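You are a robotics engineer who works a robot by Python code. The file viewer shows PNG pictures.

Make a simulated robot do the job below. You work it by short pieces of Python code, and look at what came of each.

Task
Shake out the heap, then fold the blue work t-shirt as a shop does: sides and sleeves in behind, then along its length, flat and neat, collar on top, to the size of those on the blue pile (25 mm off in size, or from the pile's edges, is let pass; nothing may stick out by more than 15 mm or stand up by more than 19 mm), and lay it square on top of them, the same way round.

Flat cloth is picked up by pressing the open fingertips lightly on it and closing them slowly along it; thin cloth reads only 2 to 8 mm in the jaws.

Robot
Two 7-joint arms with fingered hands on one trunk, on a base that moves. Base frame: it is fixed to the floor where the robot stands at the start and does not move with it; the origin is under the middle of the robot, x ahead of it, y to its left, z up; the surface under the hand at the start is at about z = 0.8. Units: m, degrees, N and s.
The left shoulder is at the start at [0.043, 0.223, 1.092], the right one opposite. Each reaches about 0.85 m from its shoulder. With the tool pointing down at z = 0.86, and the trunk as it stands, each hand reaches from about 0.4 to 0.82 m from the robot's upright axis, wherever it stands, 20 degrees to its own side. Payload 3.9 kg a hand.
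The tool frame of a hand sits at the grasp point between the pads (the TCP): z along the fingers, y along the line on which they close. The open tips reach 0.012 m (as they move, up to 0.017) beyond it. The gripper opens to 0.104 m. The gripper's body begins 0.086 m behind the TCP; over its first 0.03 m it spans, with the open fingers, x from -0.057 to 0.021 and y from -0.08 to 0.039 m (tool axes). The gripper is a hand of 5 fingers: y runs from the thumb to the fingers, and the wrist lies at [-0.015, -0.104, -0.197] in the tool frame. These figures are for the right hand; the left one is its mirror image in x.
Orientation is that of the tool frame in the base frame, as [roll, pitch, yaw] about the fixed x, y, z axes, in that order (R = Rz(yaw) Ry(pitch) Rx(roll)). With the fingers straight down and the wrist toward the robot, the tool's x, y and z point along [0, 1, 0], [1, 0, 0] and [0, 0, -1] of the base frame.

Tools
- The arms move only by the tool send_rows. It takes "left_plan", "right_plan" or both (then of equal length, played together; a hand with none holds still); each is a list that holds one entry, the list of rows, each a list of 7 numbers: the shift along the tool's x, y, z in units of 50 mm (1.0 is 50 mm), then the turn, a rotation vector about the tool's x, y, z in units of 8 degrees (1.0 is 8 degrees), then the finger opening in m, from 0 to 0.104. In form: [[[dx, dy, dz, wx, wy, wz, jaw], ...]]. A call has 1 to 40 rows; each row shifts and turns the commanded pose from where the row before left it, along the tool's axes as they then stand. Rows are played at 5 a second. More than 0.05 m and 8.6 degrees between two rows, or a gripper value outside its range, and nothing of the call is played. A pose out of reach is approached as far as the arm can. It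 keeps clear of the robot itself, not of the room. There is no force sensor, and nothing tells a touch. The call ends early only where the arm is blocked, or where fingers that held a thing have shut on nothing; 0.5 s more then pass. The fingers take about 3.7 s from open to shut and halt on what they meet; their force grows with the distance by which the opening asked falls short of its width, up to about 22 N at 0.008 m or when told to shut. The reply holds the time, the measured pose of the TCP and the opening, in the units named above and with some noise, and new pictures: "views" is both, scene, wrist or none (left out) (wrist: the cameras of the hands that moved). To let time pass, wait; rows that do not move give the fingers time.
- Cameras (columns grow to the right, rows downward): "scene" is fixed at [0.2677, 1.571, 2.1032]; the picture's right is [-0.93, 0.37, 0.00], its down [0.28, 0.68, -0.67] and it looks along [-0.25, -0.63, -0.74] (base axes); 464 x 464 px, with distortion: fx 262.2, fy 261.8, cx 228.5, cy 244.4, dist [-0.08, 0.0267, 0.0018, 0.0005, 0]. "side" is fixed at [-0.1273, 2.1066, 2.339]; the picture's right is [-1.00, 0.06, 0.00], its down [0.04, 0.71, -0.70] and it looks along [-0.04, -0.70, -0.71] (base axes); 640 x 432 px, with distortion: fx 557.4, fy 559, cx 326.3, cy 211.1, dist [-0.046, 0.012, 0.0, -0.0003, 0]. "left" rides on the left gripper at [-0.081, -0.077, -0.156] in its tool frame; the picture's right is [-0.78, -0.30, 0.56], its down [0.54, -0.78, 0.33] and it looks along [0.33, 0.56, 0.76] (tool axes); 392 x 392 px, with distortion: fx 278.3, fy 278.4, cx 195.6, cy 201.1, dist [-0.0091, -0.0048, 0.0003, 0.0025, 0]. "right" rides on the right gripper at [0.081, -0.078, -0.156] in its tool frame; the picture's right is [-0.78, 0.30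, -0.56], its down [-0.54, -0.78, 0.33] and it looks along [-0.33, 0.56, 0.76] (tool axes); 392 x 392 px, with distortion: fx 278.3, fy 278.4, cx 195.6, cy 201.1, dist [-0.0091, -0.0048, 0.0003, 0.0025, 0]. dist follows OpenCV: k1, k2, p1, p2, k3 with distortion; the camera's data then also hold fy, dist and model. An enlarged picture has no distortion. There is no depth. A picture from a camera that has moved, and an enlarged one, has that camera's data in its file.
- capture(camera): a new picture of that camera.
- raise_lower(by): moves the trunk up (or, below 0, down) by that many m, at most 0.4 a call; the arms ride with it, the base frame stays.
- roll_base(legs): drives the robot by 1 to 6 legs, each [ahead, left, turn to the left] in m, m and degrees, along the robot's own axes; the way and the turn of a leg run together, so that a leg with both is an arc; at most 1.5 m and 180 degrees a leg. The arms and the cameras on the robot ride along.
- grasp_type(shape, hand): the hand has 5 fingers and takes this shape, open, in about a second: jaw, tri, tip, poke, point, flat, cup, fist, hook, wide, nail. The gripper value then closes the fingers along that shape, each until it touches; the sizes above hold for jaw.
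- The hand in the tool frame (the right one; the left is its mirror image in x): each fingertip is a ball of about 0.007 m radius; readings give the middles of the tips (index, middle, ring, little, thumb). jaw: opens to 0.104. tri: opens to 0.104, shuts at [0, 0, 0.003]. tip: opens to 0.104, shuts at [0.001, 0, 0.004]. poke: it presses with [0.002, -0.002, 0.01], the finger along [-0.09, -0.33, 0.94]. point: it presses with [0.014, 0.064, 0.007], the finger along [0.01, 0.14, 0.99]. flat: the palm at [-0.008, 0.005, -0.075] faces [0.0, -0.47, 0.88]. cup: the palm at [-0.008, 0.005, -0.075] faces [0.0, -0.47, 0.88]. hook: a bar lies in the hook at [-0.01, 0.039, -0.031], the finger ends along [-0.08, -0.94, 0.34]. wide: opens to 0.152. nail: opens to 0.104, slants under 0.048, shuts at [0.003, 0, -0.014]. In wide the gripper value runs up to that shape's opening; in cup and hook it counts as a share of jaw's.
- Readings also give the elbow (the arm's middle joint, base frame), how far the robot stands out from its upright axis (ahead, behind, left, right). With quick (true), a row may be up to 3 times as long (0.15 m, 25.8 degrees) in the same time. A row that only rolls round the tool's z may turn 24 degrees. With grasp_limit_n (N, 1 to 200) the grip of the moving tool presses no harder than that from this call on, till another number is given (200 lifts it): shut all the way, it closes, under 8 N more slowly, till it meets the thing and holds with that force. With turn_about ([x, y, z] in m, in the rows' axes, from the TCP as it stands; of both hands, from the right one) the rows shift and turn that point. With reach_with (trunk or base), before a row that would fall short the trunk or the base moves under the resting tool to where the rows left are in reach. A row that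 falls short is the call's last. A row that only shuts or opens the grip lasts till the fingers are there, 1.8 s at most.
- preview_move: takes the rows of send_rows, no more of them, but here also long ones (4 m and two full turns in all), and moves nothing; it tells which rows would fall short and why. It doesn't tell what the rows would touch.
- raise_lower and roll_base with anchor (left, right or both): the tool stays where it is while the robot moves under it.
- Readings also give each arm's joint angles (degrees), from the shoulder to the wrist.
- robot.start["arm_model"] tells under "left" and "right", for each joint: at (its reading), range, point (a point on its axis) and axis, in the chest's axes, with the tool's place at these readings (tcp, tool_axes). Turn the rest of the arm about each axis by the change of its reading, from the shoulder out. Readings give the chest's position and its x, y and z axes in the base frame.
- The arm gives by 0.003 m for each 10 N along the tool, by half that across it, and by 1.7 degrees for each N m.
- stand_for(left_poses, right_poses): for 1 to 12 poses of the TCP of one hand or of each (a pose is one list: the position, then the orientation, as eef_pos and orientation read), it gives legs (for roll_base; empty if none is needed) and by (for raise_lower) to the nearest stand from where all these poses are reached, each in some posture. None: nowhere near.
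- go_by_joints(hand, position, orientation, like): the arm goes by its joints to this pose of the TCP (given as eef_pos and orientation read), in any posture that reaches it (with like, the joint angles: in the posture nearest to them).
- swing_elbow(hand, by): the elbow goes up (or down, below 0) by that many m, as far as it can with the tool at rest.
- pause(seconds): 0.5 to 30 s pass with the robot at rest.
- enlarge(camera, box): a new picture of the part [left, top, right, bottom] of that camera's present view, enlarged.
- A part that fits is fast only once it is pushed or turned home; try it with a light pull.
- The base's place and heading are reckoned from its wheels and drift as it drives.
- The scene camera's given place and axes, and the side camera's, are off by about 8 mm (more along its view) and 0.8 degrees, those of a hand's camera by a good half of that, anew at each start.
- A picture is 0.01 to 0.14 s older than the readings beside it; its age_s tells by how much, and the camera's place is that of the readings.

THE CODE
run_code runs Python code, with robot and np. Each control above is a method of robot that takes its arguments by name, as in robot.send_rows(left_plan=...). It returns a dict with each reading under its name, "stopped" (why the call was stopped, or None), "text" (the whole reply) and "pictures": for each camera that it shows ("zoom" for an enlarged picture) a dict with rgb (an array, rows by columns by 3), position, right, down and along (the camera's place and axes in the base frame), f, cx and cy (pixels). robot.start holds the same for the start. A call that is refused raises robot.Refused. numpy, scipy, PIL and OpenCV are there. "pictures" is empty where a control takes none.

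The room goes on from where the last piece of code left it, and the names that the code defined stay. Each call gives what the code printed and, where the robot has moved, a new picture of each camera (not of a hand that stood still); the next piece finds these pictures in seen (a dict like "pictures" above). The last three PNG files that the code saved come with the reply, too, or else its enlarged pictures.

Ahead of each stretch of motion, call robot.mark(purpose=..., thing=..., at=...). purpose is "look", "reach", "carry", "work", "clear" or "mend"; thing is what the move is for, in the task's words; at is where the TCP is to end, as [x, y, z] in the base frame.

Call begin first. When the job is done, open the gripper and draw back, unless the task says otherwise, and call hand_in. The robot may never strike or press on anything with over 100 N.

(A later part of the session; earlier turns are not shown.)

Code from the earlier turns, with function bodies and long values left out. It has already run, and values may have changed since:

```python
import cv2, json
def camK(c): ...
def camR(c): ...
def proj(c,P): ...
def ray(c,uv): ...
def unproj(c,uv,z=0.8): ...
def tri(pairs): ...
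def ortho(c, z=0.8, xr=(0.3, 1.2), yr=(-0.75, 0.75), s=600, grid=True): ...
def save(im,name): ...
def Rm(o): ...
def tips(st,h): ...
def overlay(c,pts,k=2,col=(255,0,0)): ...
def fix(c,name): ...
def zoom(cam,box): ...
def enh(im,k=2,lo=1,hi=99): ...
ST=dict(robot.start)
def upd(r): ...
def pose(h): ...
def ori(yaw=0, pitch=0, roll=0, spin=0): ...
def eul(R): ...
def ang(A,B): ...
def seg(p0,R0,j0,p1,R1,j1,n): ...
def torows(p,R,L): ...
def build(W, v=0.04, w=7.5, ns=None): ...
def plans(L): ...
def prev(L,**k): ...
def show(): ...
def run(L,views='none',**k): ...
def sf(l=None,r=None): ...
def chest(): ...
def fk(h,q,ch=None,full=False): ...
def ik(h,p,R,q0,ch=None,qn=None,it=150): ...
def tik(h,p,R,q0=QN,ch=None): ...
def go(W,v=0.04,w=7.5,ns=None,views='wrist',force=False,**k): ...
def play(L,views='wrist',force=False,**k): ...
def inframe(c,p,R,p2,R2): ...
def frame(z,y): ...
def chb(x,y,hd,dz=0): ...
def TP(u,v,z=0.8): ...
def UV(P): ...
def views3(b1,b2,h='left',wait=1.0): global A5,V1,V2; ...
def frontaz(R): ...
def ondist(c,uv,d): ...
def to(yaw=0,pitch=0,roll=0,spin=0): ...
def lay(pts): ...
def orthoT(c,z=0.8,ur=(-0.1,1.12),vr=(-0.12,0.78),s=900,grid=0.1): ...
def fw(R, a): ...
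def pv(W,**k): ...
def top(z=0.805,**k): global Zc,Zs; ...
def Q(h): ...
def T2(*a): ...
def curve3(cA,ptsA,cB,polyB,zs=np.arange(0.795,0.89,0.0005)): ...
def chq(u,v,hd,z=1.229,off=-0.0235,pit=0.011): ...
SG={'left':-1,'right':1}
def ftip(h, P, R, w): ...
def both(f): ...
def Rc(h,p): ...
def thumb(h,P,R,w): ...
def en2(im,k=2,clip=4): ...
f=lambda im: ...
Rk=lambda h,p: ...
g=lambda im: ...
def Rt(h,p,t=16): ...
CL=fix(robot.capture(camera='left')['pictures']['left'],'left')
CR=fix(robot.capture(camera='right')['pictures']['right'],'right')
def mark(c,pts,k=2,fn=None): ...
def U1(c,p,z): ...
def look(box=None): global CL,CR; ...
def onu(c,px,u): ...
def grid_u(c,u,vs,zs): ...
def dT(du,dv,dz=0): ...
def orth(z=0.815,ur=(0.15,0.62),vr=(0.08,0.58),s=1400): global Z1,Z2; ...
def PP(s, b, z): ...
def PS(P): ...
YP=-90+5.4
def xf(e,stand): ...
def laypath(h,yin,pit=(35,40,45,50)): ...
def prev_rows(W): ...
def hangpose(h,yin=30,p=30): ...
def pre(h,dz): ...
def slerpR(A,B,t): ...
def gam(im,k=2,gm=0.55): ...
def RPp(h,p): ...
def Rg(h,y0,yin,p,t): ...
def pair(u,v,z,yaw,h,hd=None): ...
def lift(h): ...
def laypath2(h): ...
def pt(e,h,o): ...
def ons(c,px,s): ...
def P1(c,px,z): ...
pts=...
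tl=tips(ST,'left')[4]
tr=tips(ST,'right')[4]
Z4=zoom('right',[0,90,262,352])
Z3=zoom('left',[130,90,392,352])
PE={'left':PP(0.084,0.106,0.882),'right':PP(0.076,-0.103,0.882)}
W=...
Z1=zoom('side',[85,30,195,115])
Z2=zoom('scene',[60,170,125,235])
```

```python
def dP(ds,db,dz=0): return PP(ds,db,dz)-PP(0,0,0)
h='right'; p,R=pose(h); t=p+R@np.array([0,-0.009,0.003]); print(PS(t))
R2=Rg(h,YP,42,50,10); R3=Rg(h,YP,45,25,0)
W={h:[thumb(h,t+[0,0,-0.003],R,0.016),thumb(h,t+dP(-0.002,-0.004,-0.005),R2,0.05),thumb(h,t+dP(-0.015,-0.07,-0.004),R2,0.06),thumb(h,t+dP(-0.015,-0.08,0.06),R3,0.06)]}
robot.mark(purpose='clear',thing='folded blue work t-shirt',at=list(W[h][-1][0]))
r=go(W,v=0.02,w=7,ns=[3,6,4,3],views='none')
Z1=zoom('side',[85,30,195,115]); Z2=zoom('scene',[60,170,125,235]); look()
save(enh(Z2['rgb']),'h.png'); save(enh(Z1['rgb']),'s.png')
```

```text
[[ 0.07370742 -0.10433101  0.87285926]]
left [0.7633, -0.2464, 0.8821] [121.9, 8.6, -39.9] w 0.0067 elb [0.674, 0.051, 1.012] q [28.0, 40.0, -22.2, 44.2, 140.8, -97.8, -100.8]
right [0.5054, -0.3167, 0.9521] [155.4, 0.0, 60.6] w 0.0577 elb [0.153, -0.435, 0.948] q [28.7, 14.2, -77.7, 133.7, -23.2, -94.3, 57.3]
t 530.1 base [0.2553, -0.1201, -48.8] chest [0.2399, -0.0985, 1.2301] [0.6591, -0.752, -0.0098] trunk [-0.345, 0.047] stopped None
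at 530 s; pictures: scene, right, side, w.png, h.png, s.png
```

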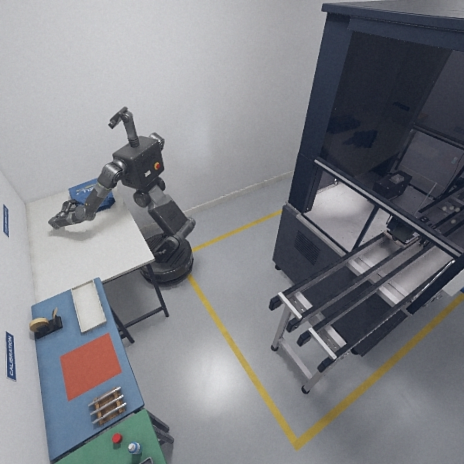

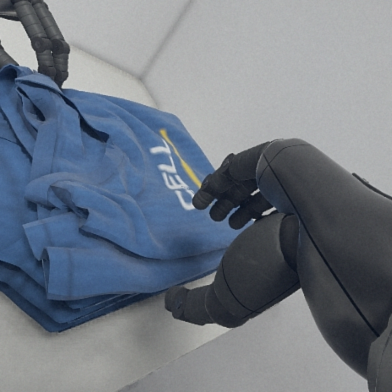

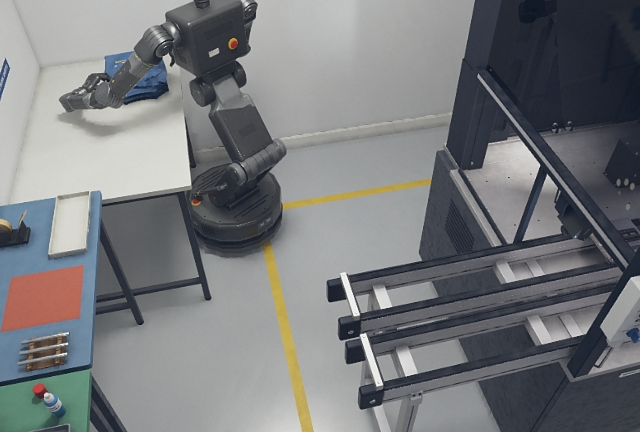

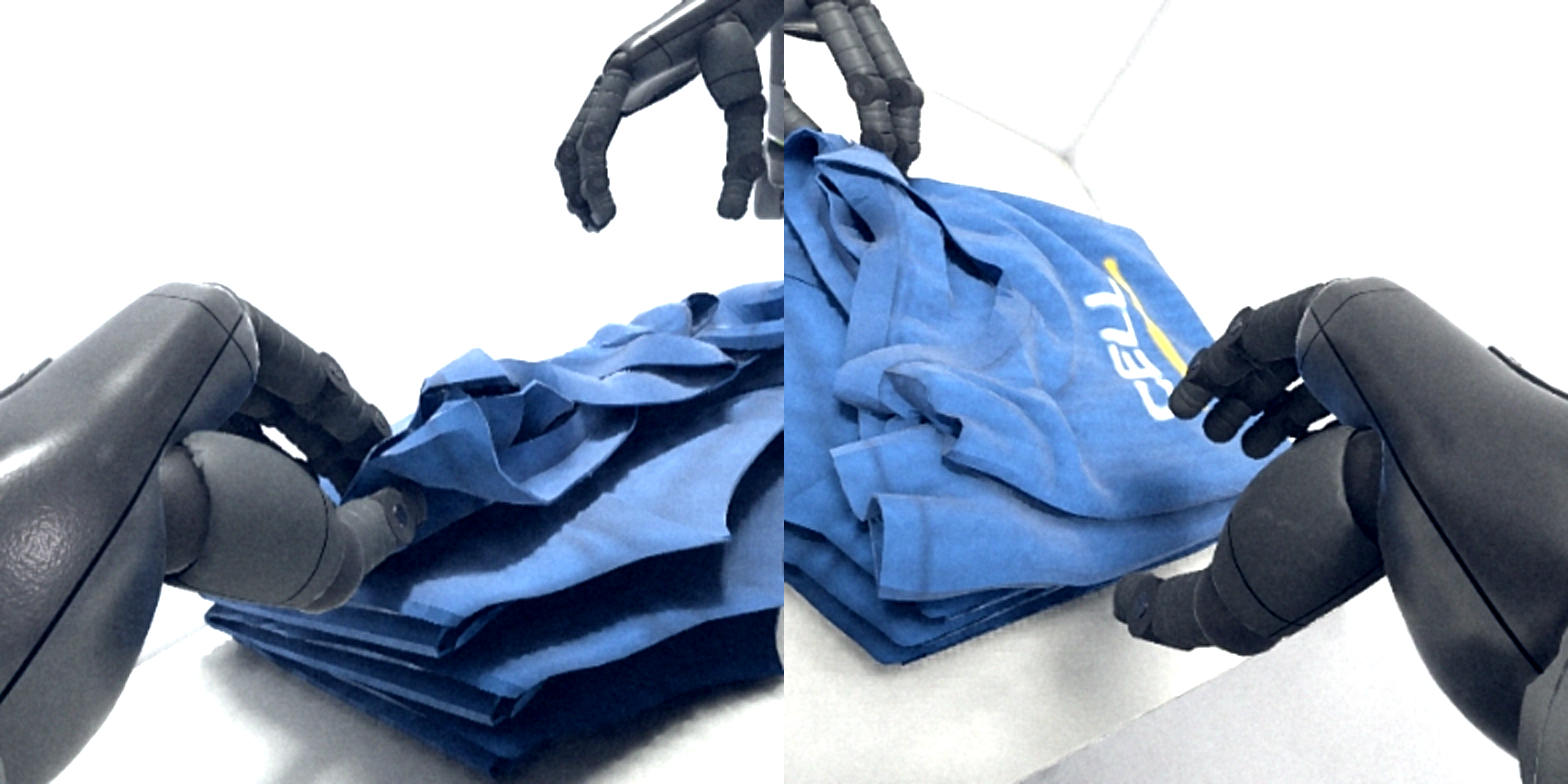

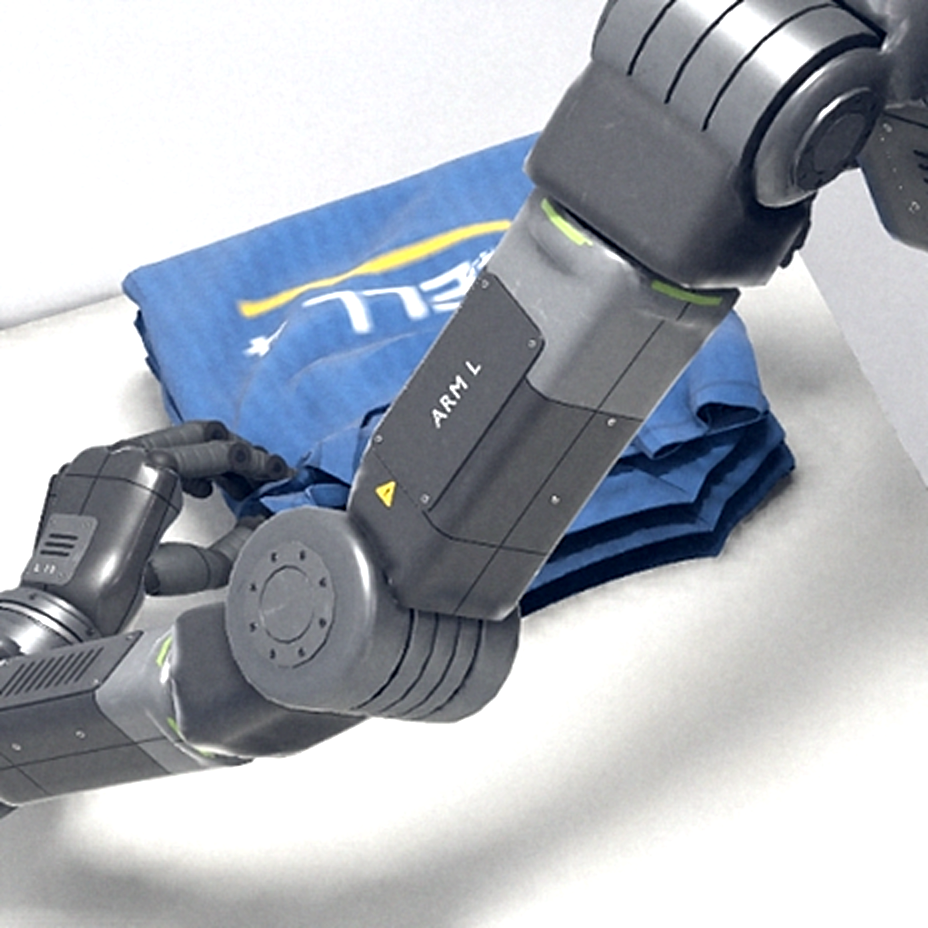

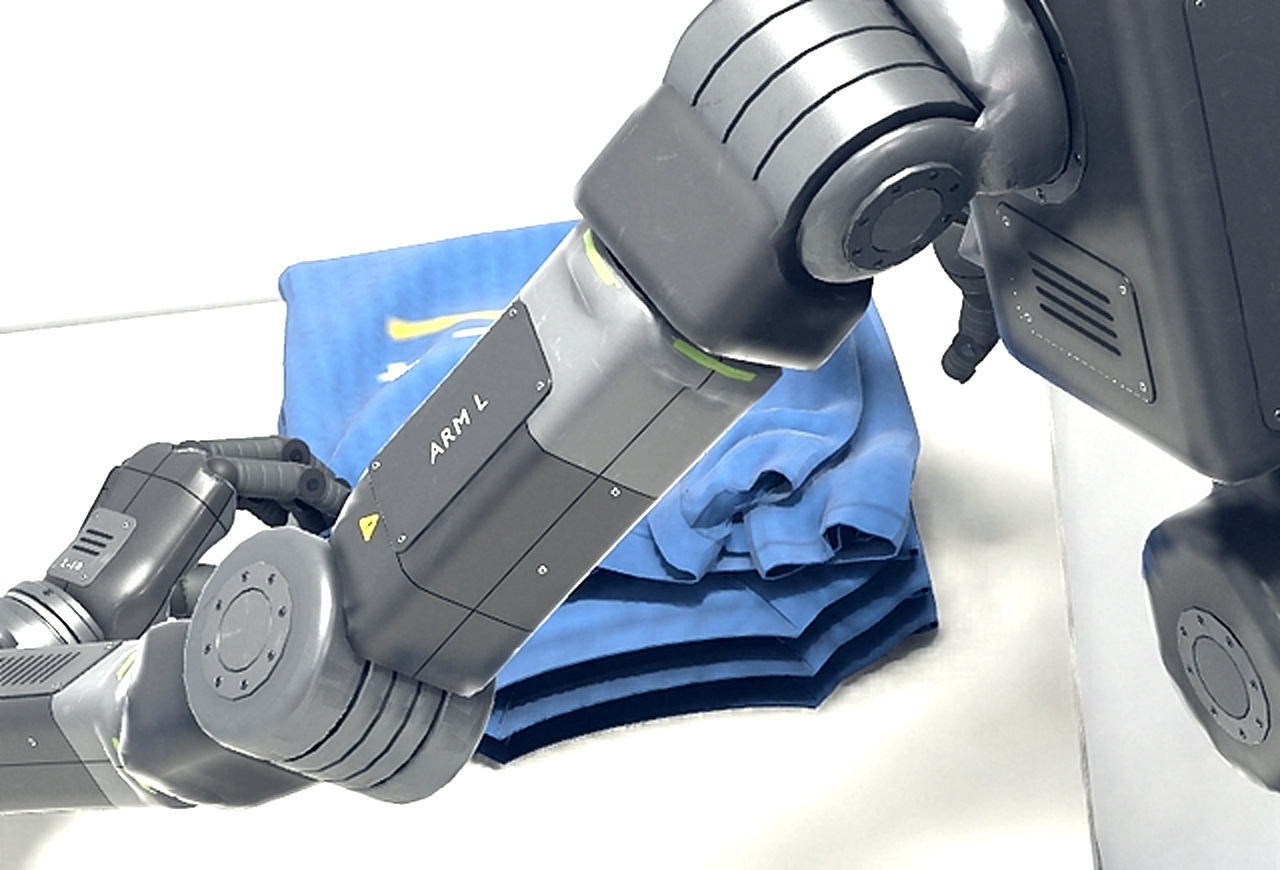

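```python
Z4=zoom('right',[0,130,200,330]); Z1=zoom('side',[135,60,180,100])
save(cv2.resize(enh(Z4['rgb']),None,fx=1.3,fy=1.3),'g.png'); save(enh(Z1['rgb']),'s.png')
Z3=zoom('left',[272,110,392,230]); save(enh(Z3['rgb']),'h.png')
print(PS(CR['position']),PS(CL['position']))
```

```text
[[-0.07107969 -0.19986582  1.0616    ]] [[-0.07862975  0.20428393  0.91      ]]
at 530 s; pictures: g.png, s.png, h.png
```

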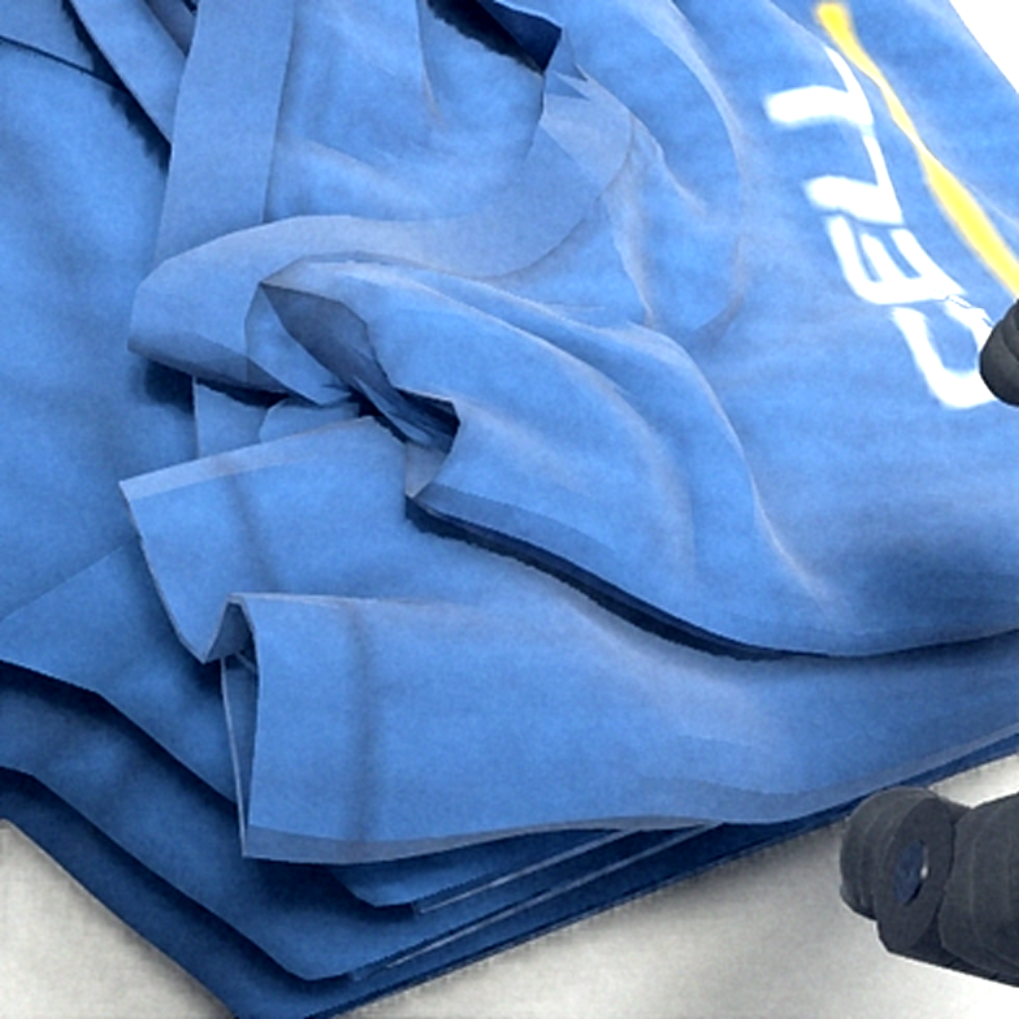

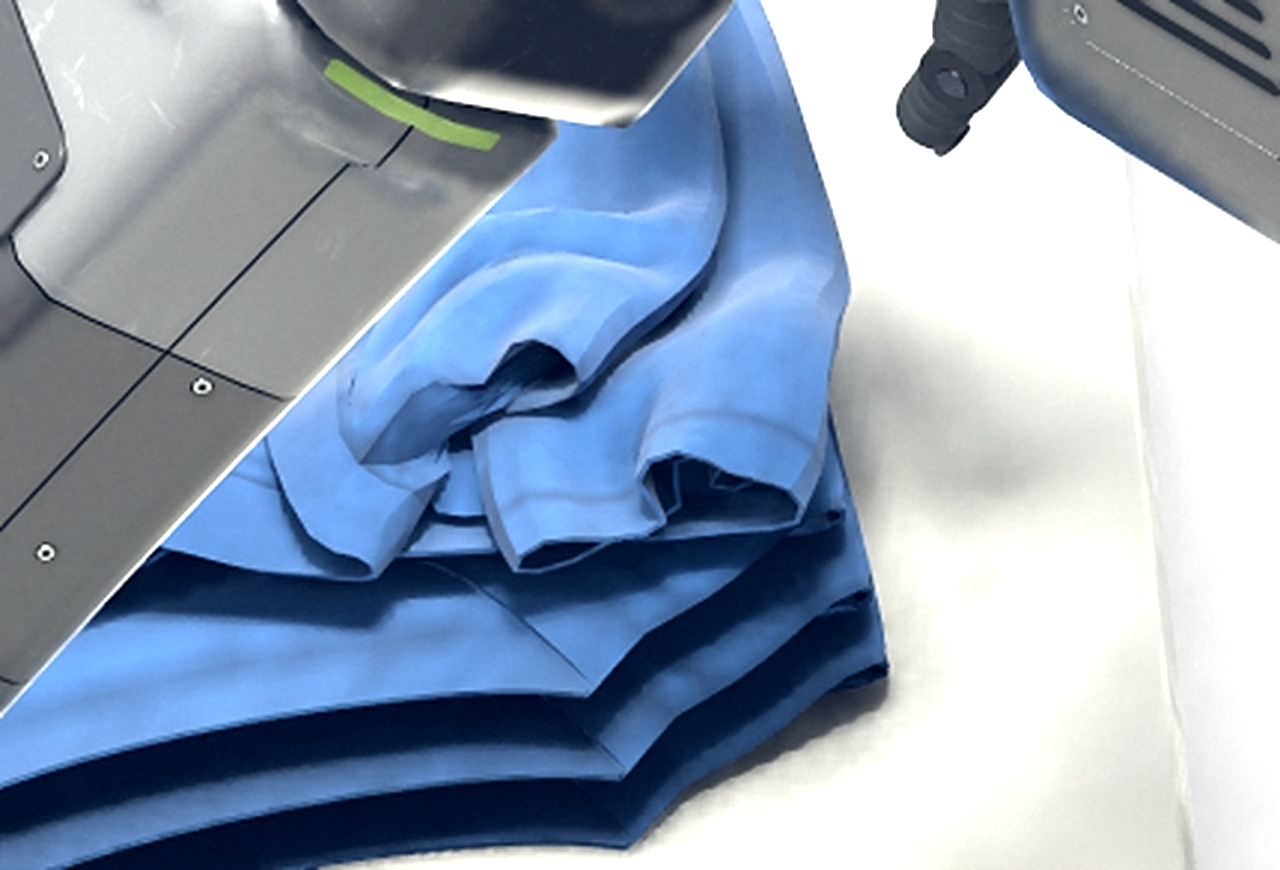

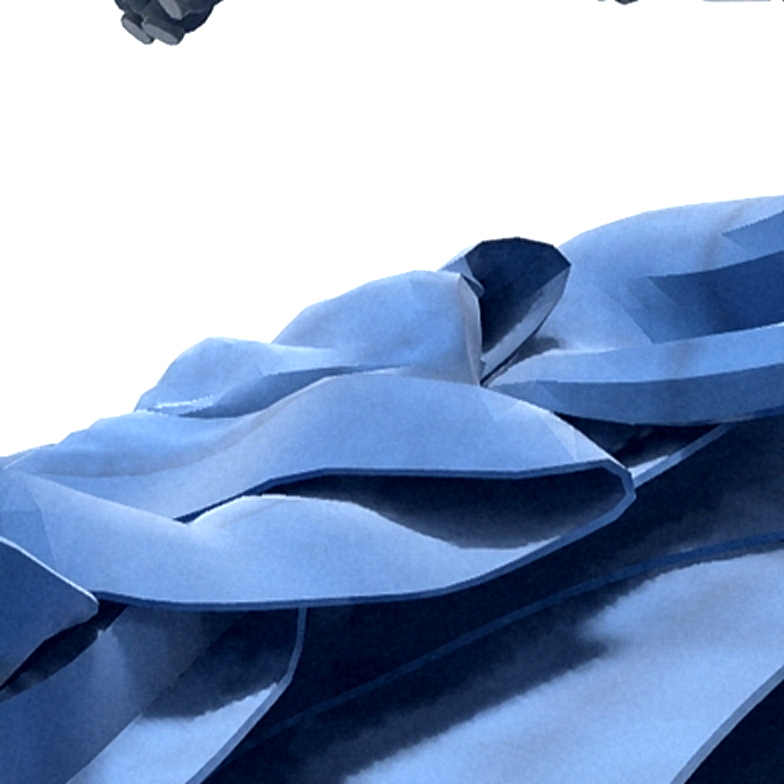

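```python
def TS(n,*a):
    o=tri([(c,np.array(p)/2) for c,p in a]); print(n,PS(o[0]).round(3)[0],o[1]); return o[0]
k=lambda p:(p[0]/1.3,p[1]/1.3)
TS('sh corner RL',(Z4,k((410,497))),(Z3,(570,263))); TS('sh corner RS',(Z4,k((410,497))),(Z1,(580,385)))
TS('loop top RL',(Z4,k((455,402))),(Z3,(515,238))); TS('loop top RS',(Z4,k((455,402))),(Z1,(535,340)))
TS('collar RL',(Z4,k((130,347))),(Z3,(632,490))); TS('collar RS',(Z4,k((130,347))),(Z1,(372,577)))
TS('seam pk RS',(Z4,k((262,287))),(Z1,(362,462)))
TS('hem corner RS',(Z4,k((243,855))),(Z1,(795,525))); TS('hem ridge RS',(Z4,k((232,597))),(Z1,(660,457))); TS('flap RS',(Z4,k((121,483))),(Z1,(520,570)))
TS('pile sh RS',(Z4,k((415,905))),(Z1,(843,510)))
for px in[(500,530),(600,585),(700,635),(830,655),(1000,635)]: print('chest edge',P1(Z4,k(px),0.872),P1(Z4,k(px),0.88))
for px in[(450,845),(700,822),(850,795),(1000,735)]: print('hem edge',P1(Z4,k(px),0.865))
for px in[(630,330),(700,275),(725,200),(710,60)]: print('chest edge side',P1(Z1,px,0.872),P1(Z1,px,0.88))
```

```text
sh corner RL [ 0.05  -0.096  0.894] [array([-3.1,  2.4]), array([-5.1, -1.2])]
sh corner RS [ 0.061 -0.087  0.879] [array([-1.3,  2.7]), array([-1.8, -1.5])]
loop top RL [ 0.054 -0.088  0.903] [array([-8.7,  7.3]), array([-14.8,  -4.5])]
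loop top RS [ 0.066 -0.079  0.891] [array([-3.7,  6.5]), array([-4.8, -5. ])]
collar RL [ 0.034 -0.044  0.866] [array([-4.1,  2.4]), array([-7.8, -1.6])]
collar RS [ 0.042 -0.033  0.852] [array([-1.6,  2.8]), array([-2. , -1.9])]
seam pk RS [ 0.056 -0.037  0.873] [array([-2. ,  3.1]), array([-2.3, -2.5])]
hem corner RS [ 0.032 -0.127  0.851] [array([ 0.1, -1. ]), array([1.3, 0.6])]
hem ridge RS [ 0.029 -0.1    0.877] [array([-1.6,  4.3]), array([-2.8, -1.7])]
flap RS [ 0.031 -0.064  0.855] [array([-2.2,  4.9]), array([-3.7, -2.6])]
pile sh RS [ 0.063 -0.138  0.834] [array([-0. , -0.8]), array([1.3, 0.6])]
chest edge [ 0.081 -0.091  0.872] [ 0.075 -0.095  0.88 ]
chest edge [ 0.096 -0.105  0.872] [ 0.089 -0.109  0.88 ]
chest edge [ 0.112 -0.119  0.872] [ 0.104 -0.123  0.88 ]
chest edge [ 0.14  -0.13   0.872] [ 0.132 -0.133  0.88 ]
chest edge [ 0.195 -0.137  0.872] [ 0.183 -0.14   0.88 ]
hem edge [ 0.053 -0.14   0.865]
hem edge [ 0.098 -0.151  0.865]
hem edge [ 0.134 -0.156  0.865]
hem edge [ 0.184 -0.157  0.865]
chest edge side [ 0.091 -0.101  0.872] [ 0.077 -0.102  0.88 ]
chest edge side [ 0.109 -0.119  0.872] [ 0.095 -0.119  0.88 ]
chest edge side [ 0.14  -0.129  0.872] [ 0.126 -0.129  0.88 ]
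chest edge side [ 0.203 -0.133  0.872] [ 0.189 -0.133  0.88 ]
at 530 s; pictures: none, as the robot has not moved
```

```python
h='right'; RS=Rg(h,YP,58,25,0); Z4a=Z4
T0=PP(0.058,-0.116,0.880)
robot.mark(purpose='mend',thing='near shoulder of the blue work t-shirt',at=list(thumb(h,T0,RS,0.036)[0]))
pv({h:[thumb(h,T0+[0,0,0.03],RS,0.036),thumb(h,T0,RS,0.036),thumb(h,PP(0.04,-0.14,0.885),Rg(h,YP,78,28,0),0.004)]})
r=go({h:[thumb(h,T0+dP(0,-0.006,0.032),RS,0.036)]},v=0.02,ns=[5],views='none')
look(); Z4=zoom('right',[40,130,260,350]); save(cv2.resize(enh(Z4['rgb']),None,fx=1.3,fy=1.3),'g.png')
Z3=zoom('left',[272,90,392,210]); save(enh(Z3['rgb']),'h.png'); print(PS(tips(ST,h)).round(3))
```

```text
['every row is in reach']
left [0.7628, -0.2467, 0.8821] [121.9, 8.6, -39.9] w 0.0067 elb [0.674, 0.051, 1.012] q [28.0, 39.9, -22.2, 44.1, 140.8, -97.8, -100.9]
right [0.5578, -0.289, 0.9258] [154.9, -0.1, 73.5] w 0.0351 elb [0.169, -0.445, 0.959] q [32.6, 13.3, -79.0, 123.9, -15.2, -77.5, 55.9]
t 531.7 base [0.2553, -0.1201, -48.8] chest [0.2395, -0.0986, 1.2307] [0.6591, -0.752, -0.0095] trunk [-0.345, 0.047] stopped None
[[ 0.076 -0.08   0.933]
 [ 0.091 -0.089  0.934]
 [ 0.105 -0.098  0.937]
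 [ 0.116 -0.109  0.948]
 [ 0.059 -0.118  0.915]]
at 532 s; pictures: scene, right, side, w.png, g.png, h.png
```

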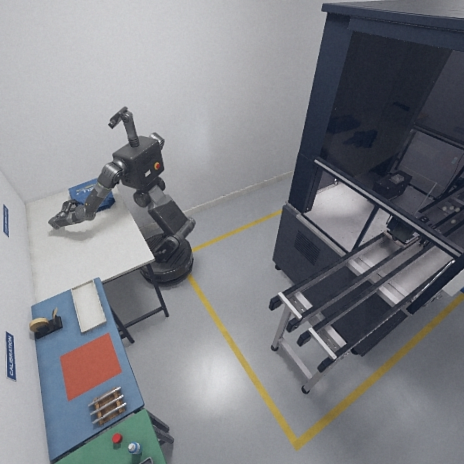

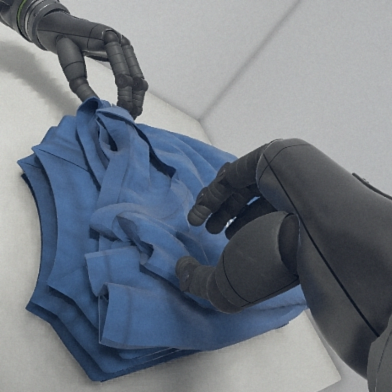

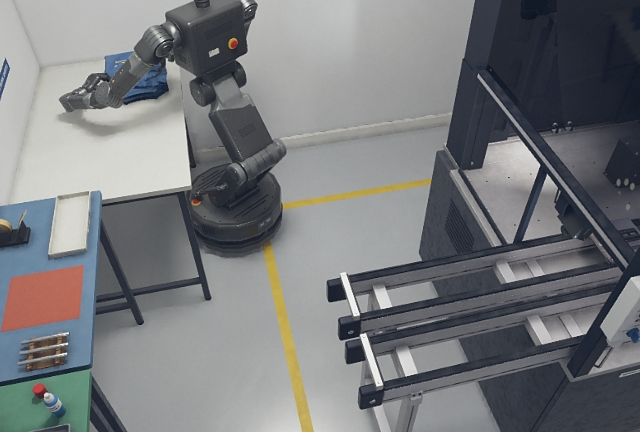

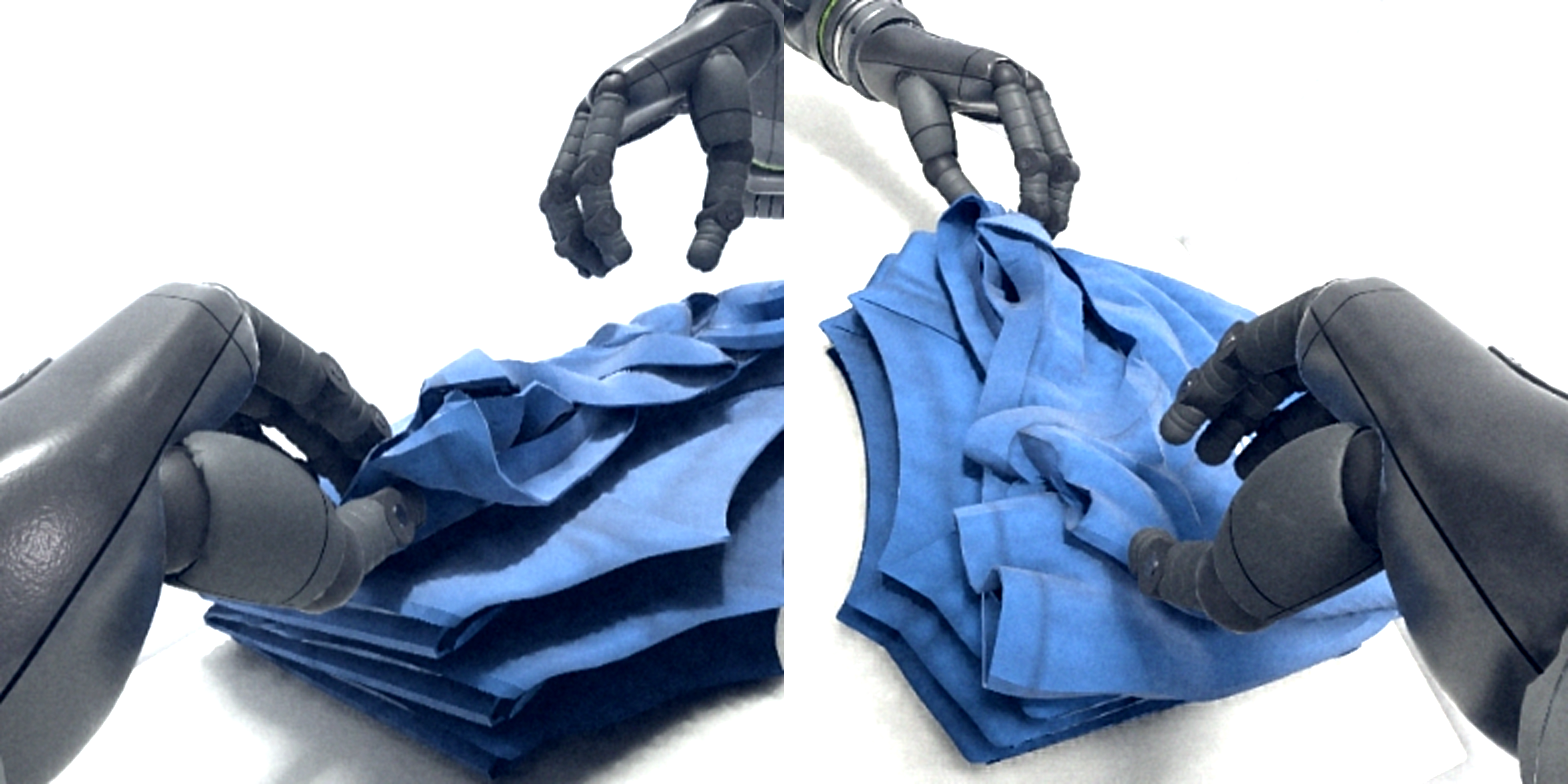

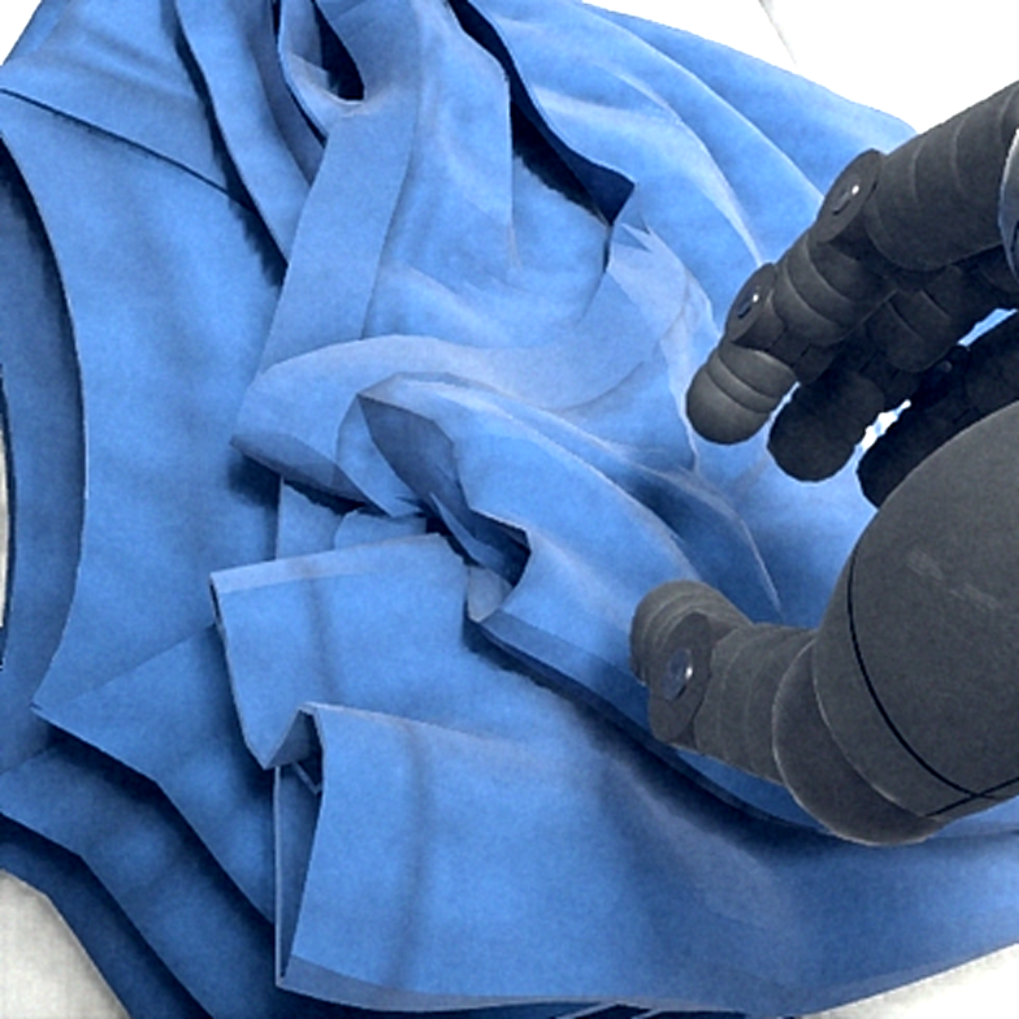

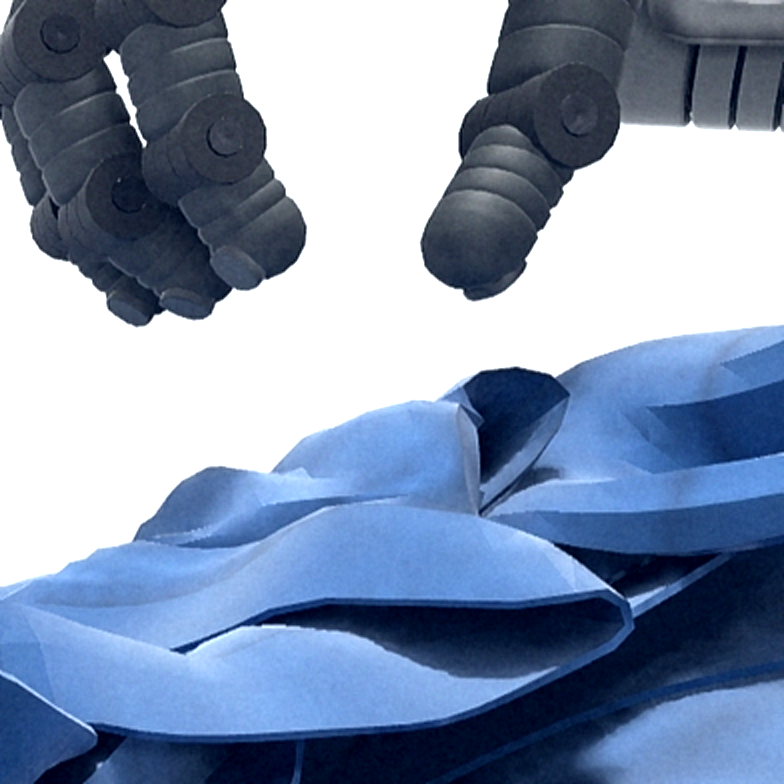

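```python
for n,a,b in [('sh corner',(410,497),(478,622)),('loop kink',(460,425),(531,552)),('loop top',(455,402),(525,530)),('collar',(130,347),(231,441)),('seam pk',(262,287),(360,398)),('hem corner',(243,855),(279,987)),('hem ridge',(232,597),(305,705)),('flap',(121,483),(210,574)),('flap valley',(205,660),(266,767))]:
    TS(n,(Z4a,k(a)),(Z4,k(b)))
TS('pile collar pt',(CR,(97,573)),(CL,(728,538)))
print(P1(Z4,k((35,707)),0.845),P1(Z4,k((35,707)),0.835),P1(CR,(66,297),0.845),P1(CR,(66,297),0.835))
print('thumb in left cam',proj(Z3,tips(ST,'right')[4])*2)
TS('sh corner L',(Z4,k((531,552))),(Z3,(570,392)))
```

```text
sh corner [ 0.06  -0.088  0.883] [array([ 0.2, -1.3]), array([-0.4,  1.3])]
loop kink [ 0.069 -0.079  0.89 ] [array([ 0. , -1.8]), array([-0.3,  1.7])]
loop top [ 0.073 -0.072  0.887] [array([ 0. , -1.3]), array([-0.2,  1.3])]
collar [ 0.047 -0.026  0.846] [array([-0.1, -1.6]), array([-0.2,  1.5])]
seam pk [ 0.056 -0.037  0.876] [array([-0.2, -1.5]), array([-0.1,  1.4])]
hem corner [ 0.03  -0.128  0.855] [array([ 0.2, -0.4]), array([-0.2,  0.4])]
hem ridge [ 0.035 -0.093  0.868] [array([ 0.3, -1.2]), array([-0.5,  1.2])]
flap [ 0.036 -0.057  0.847] [array([ 0.2, -1.1]), array([-0.4,  1.1])]
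flap valley [ 0.036 -0.096  0.854] [array([ 0.3, -0.7]), array([-0.4,  0.7])]
pile collar pt [ 0.05  -0.042  0.785] [array([18.4, -9.4]), array([22.7,  5.1])]
[ 0.006 -0.078  0.845] [ 0.011 -0.073  0.835] [0.007 0.064 0.845] [0.011 0.077 0.835]
thumb in left cam [[499.55205569 263.59407947]]
sh corner L [ 0.051 -0.089  0.899] [array([-16. ,  11.1]), array([-25.6,  -9.4])]
at 532 s; pictures: none, as the robot has not moved
```

```python
h='right'; RS=Rg(h,YP,60,30,0)
Ta=PP(0.063,-0.114,0.8735); Tb=PP(0.071,-0.096,0.8725)
W={h:[thumb(h,Ta,RS,0.034),thumb(h,Tb,RS,0.034),thumb(h,Tb+[0,0,0.001],RS,0.018),thumb(h,Tb+[0,0,0.003],RS,0.006),(None,None,0.0)]}
r=go(W,v=0.015,ns=[3,3,3,3,2],views='none')
look(); Z4=zoom('right',[40,130,260,350]); save(cv2.resize(enh(Z4['rgb']),None,fx=1.3,fy=1.3),'g.png')
Z3=zoom('left',[272,90,392,210]); save(enh(Z3['rgb']),'h.png'); print(PS(tips(ST,h)).round(3))
```

```text
left [0.7628, -0.2466, 0.8821] [121.9, 8.6, -39.9] w 0.0067 elb [0.674, 0.051, 1.012] q [27.9, 40.0, -22.1, 44.3, 140.8, -97.7, -100.8]
right [0.5713, -0.2901, 0.883] [150.0, 0.3, 75.5] w 0.0094 elb [0.147, -0.441, 0.951] q [29.4, 15.7, -81.8, 116.3, -24.6, -64.3, 61.5]
t 535.4 base [0.2553, -0.1201, -48.8] chest [0.2394, -0.0987, 1.2302] [0.6591, -0.752, -0.0096] trunk [-0.345, 0.047] stopped None
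[[ 0.077 -0.076  0.886]
 [ 0.09  -0.085  0.886]
 [ 0.102 -0.097  0.887]
 [ 0.111 -0.109  0.898]
 [ 0.071 -0.094  0.881]]
at 536 s; pictures: scene, right, side, w.png, g.png, h.png
```

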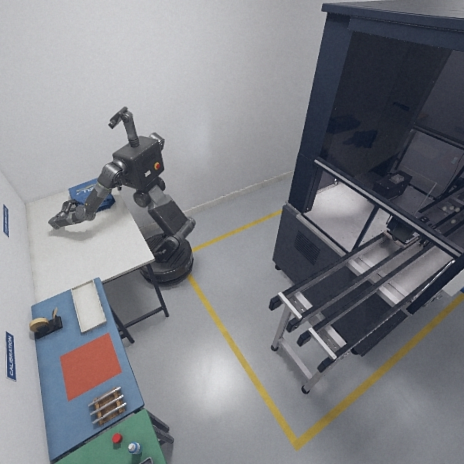

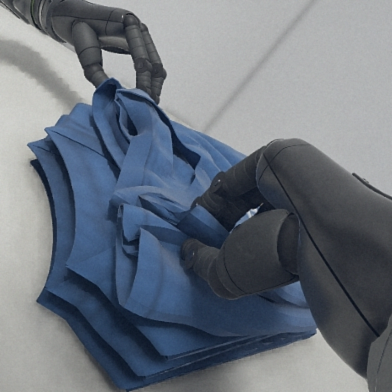

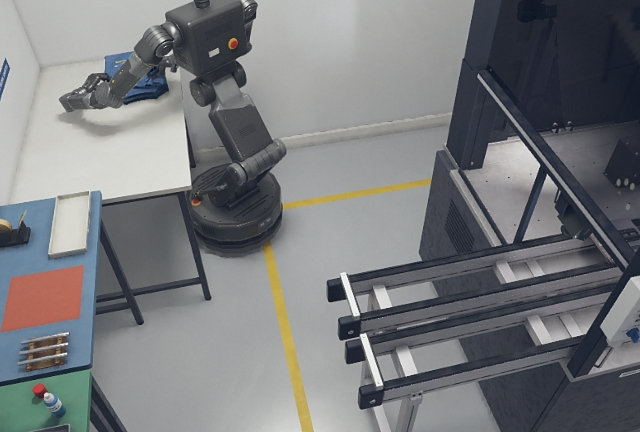

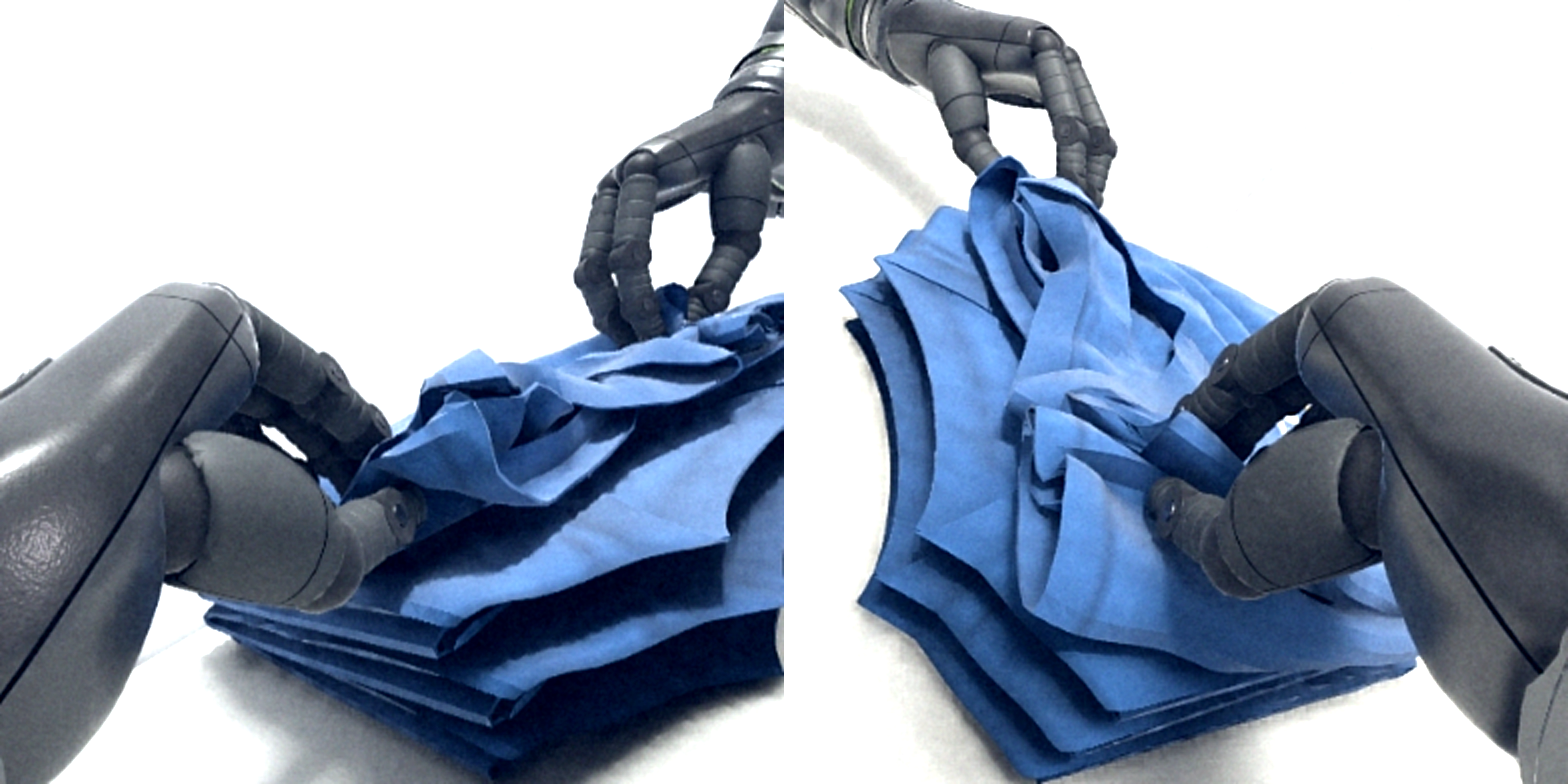

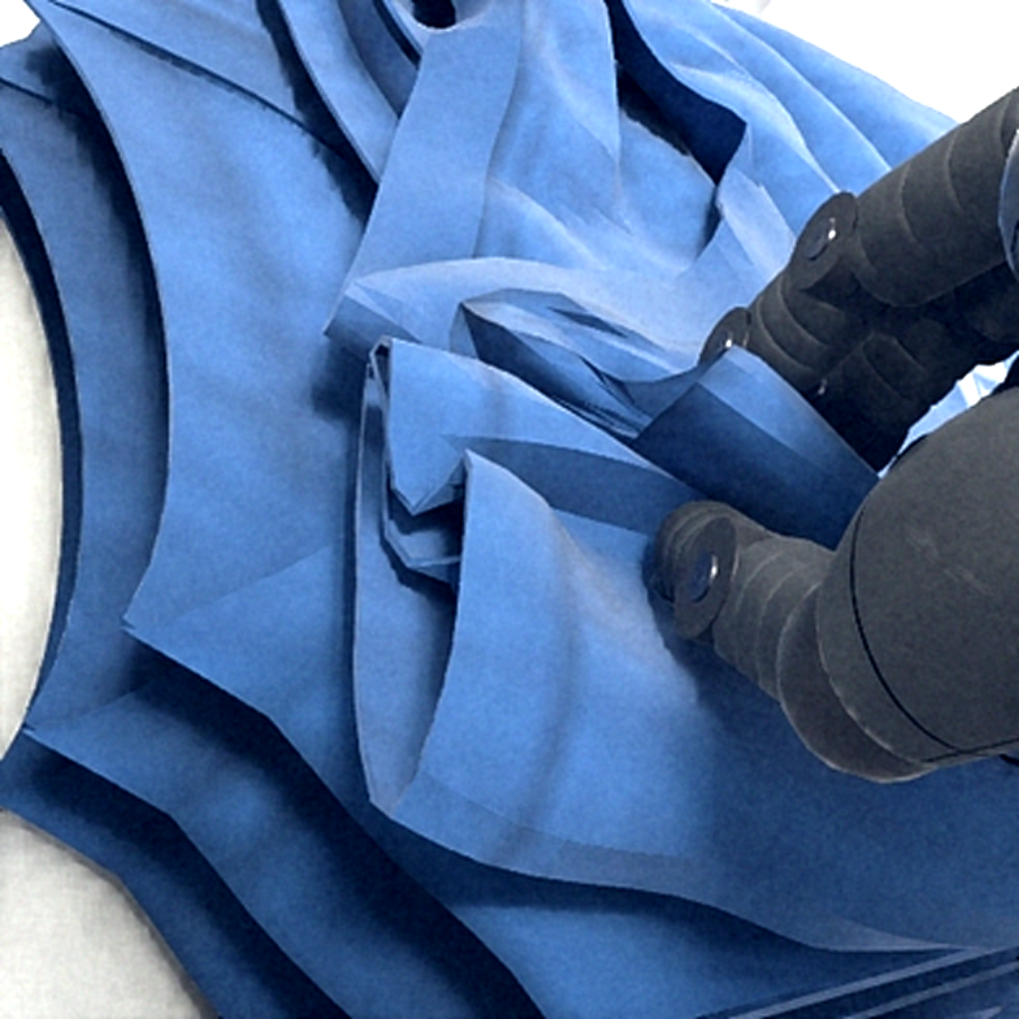

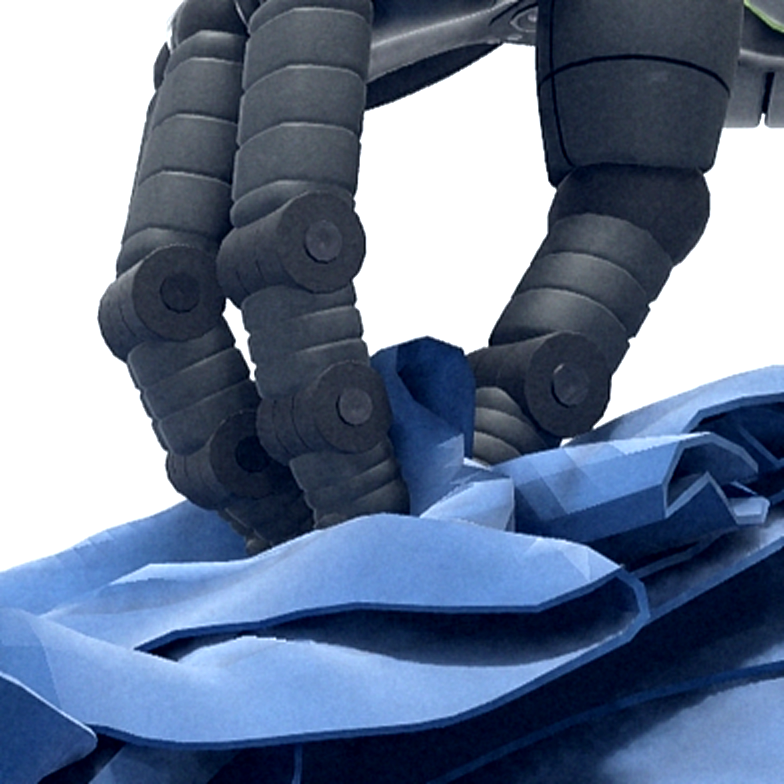

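```python
h='right'; p=pose(h)[0]
W={h:[(p+dP(-0.008,-0.020,-0.003),RS,0.0),(p+dP(-0.013,-0.027,0.014),Rg(h,YP,68,36,0),0.0)]}
r=go(W,v=0.01,w=4,ns=[3,3],views='none')
look(); Z4=zoom('right',[40,130,260,350]); save(cv2.resize(enh(Z4['rgb']),None,fx=1.3,fy=1.3),'g.png')
Z1=zoom('side',[135,60,180,100]); save(enh(Z1['rgb']),'s.png'); print(PS(tips(ST,h)).round(3))
```

```text
left [0.7626, -0.2466, 0.8821] [121.9, 8.6, -39.9] w 0.0067 elb [0.674, 0.051, 1.013] q [28.0, 39.9, -22.2, 43.9, 140.8, -97.9, -100.9]
right [0.5415, -0.2849, 0.8971] [143.8, -0.2, 83.7] w 0.0083 elb [0.103, -0.467, 0.963] q [29.0, 24.9, -84.1, 122.5, -29.5, -53.0, 64.3]
t 537.7 base [0.2553, -0.1201, -48.8] chest [0.239, -0.0989, 1.2308] [0.6591, -0.752, -0.0094] trunk [-0.345, 0.047] stopped None
[[ 0.06  -0.103  0.902]
 [ 0.075 -0.11   0.9  ]
 [ 0.09  -0.121  0.901]
 [ 0.099 -0.134  0.911]
 [ 0.059 -0.12   0.894]]
at 539 s; pictures: scene, right, side, w.png, g.png, s.png
```

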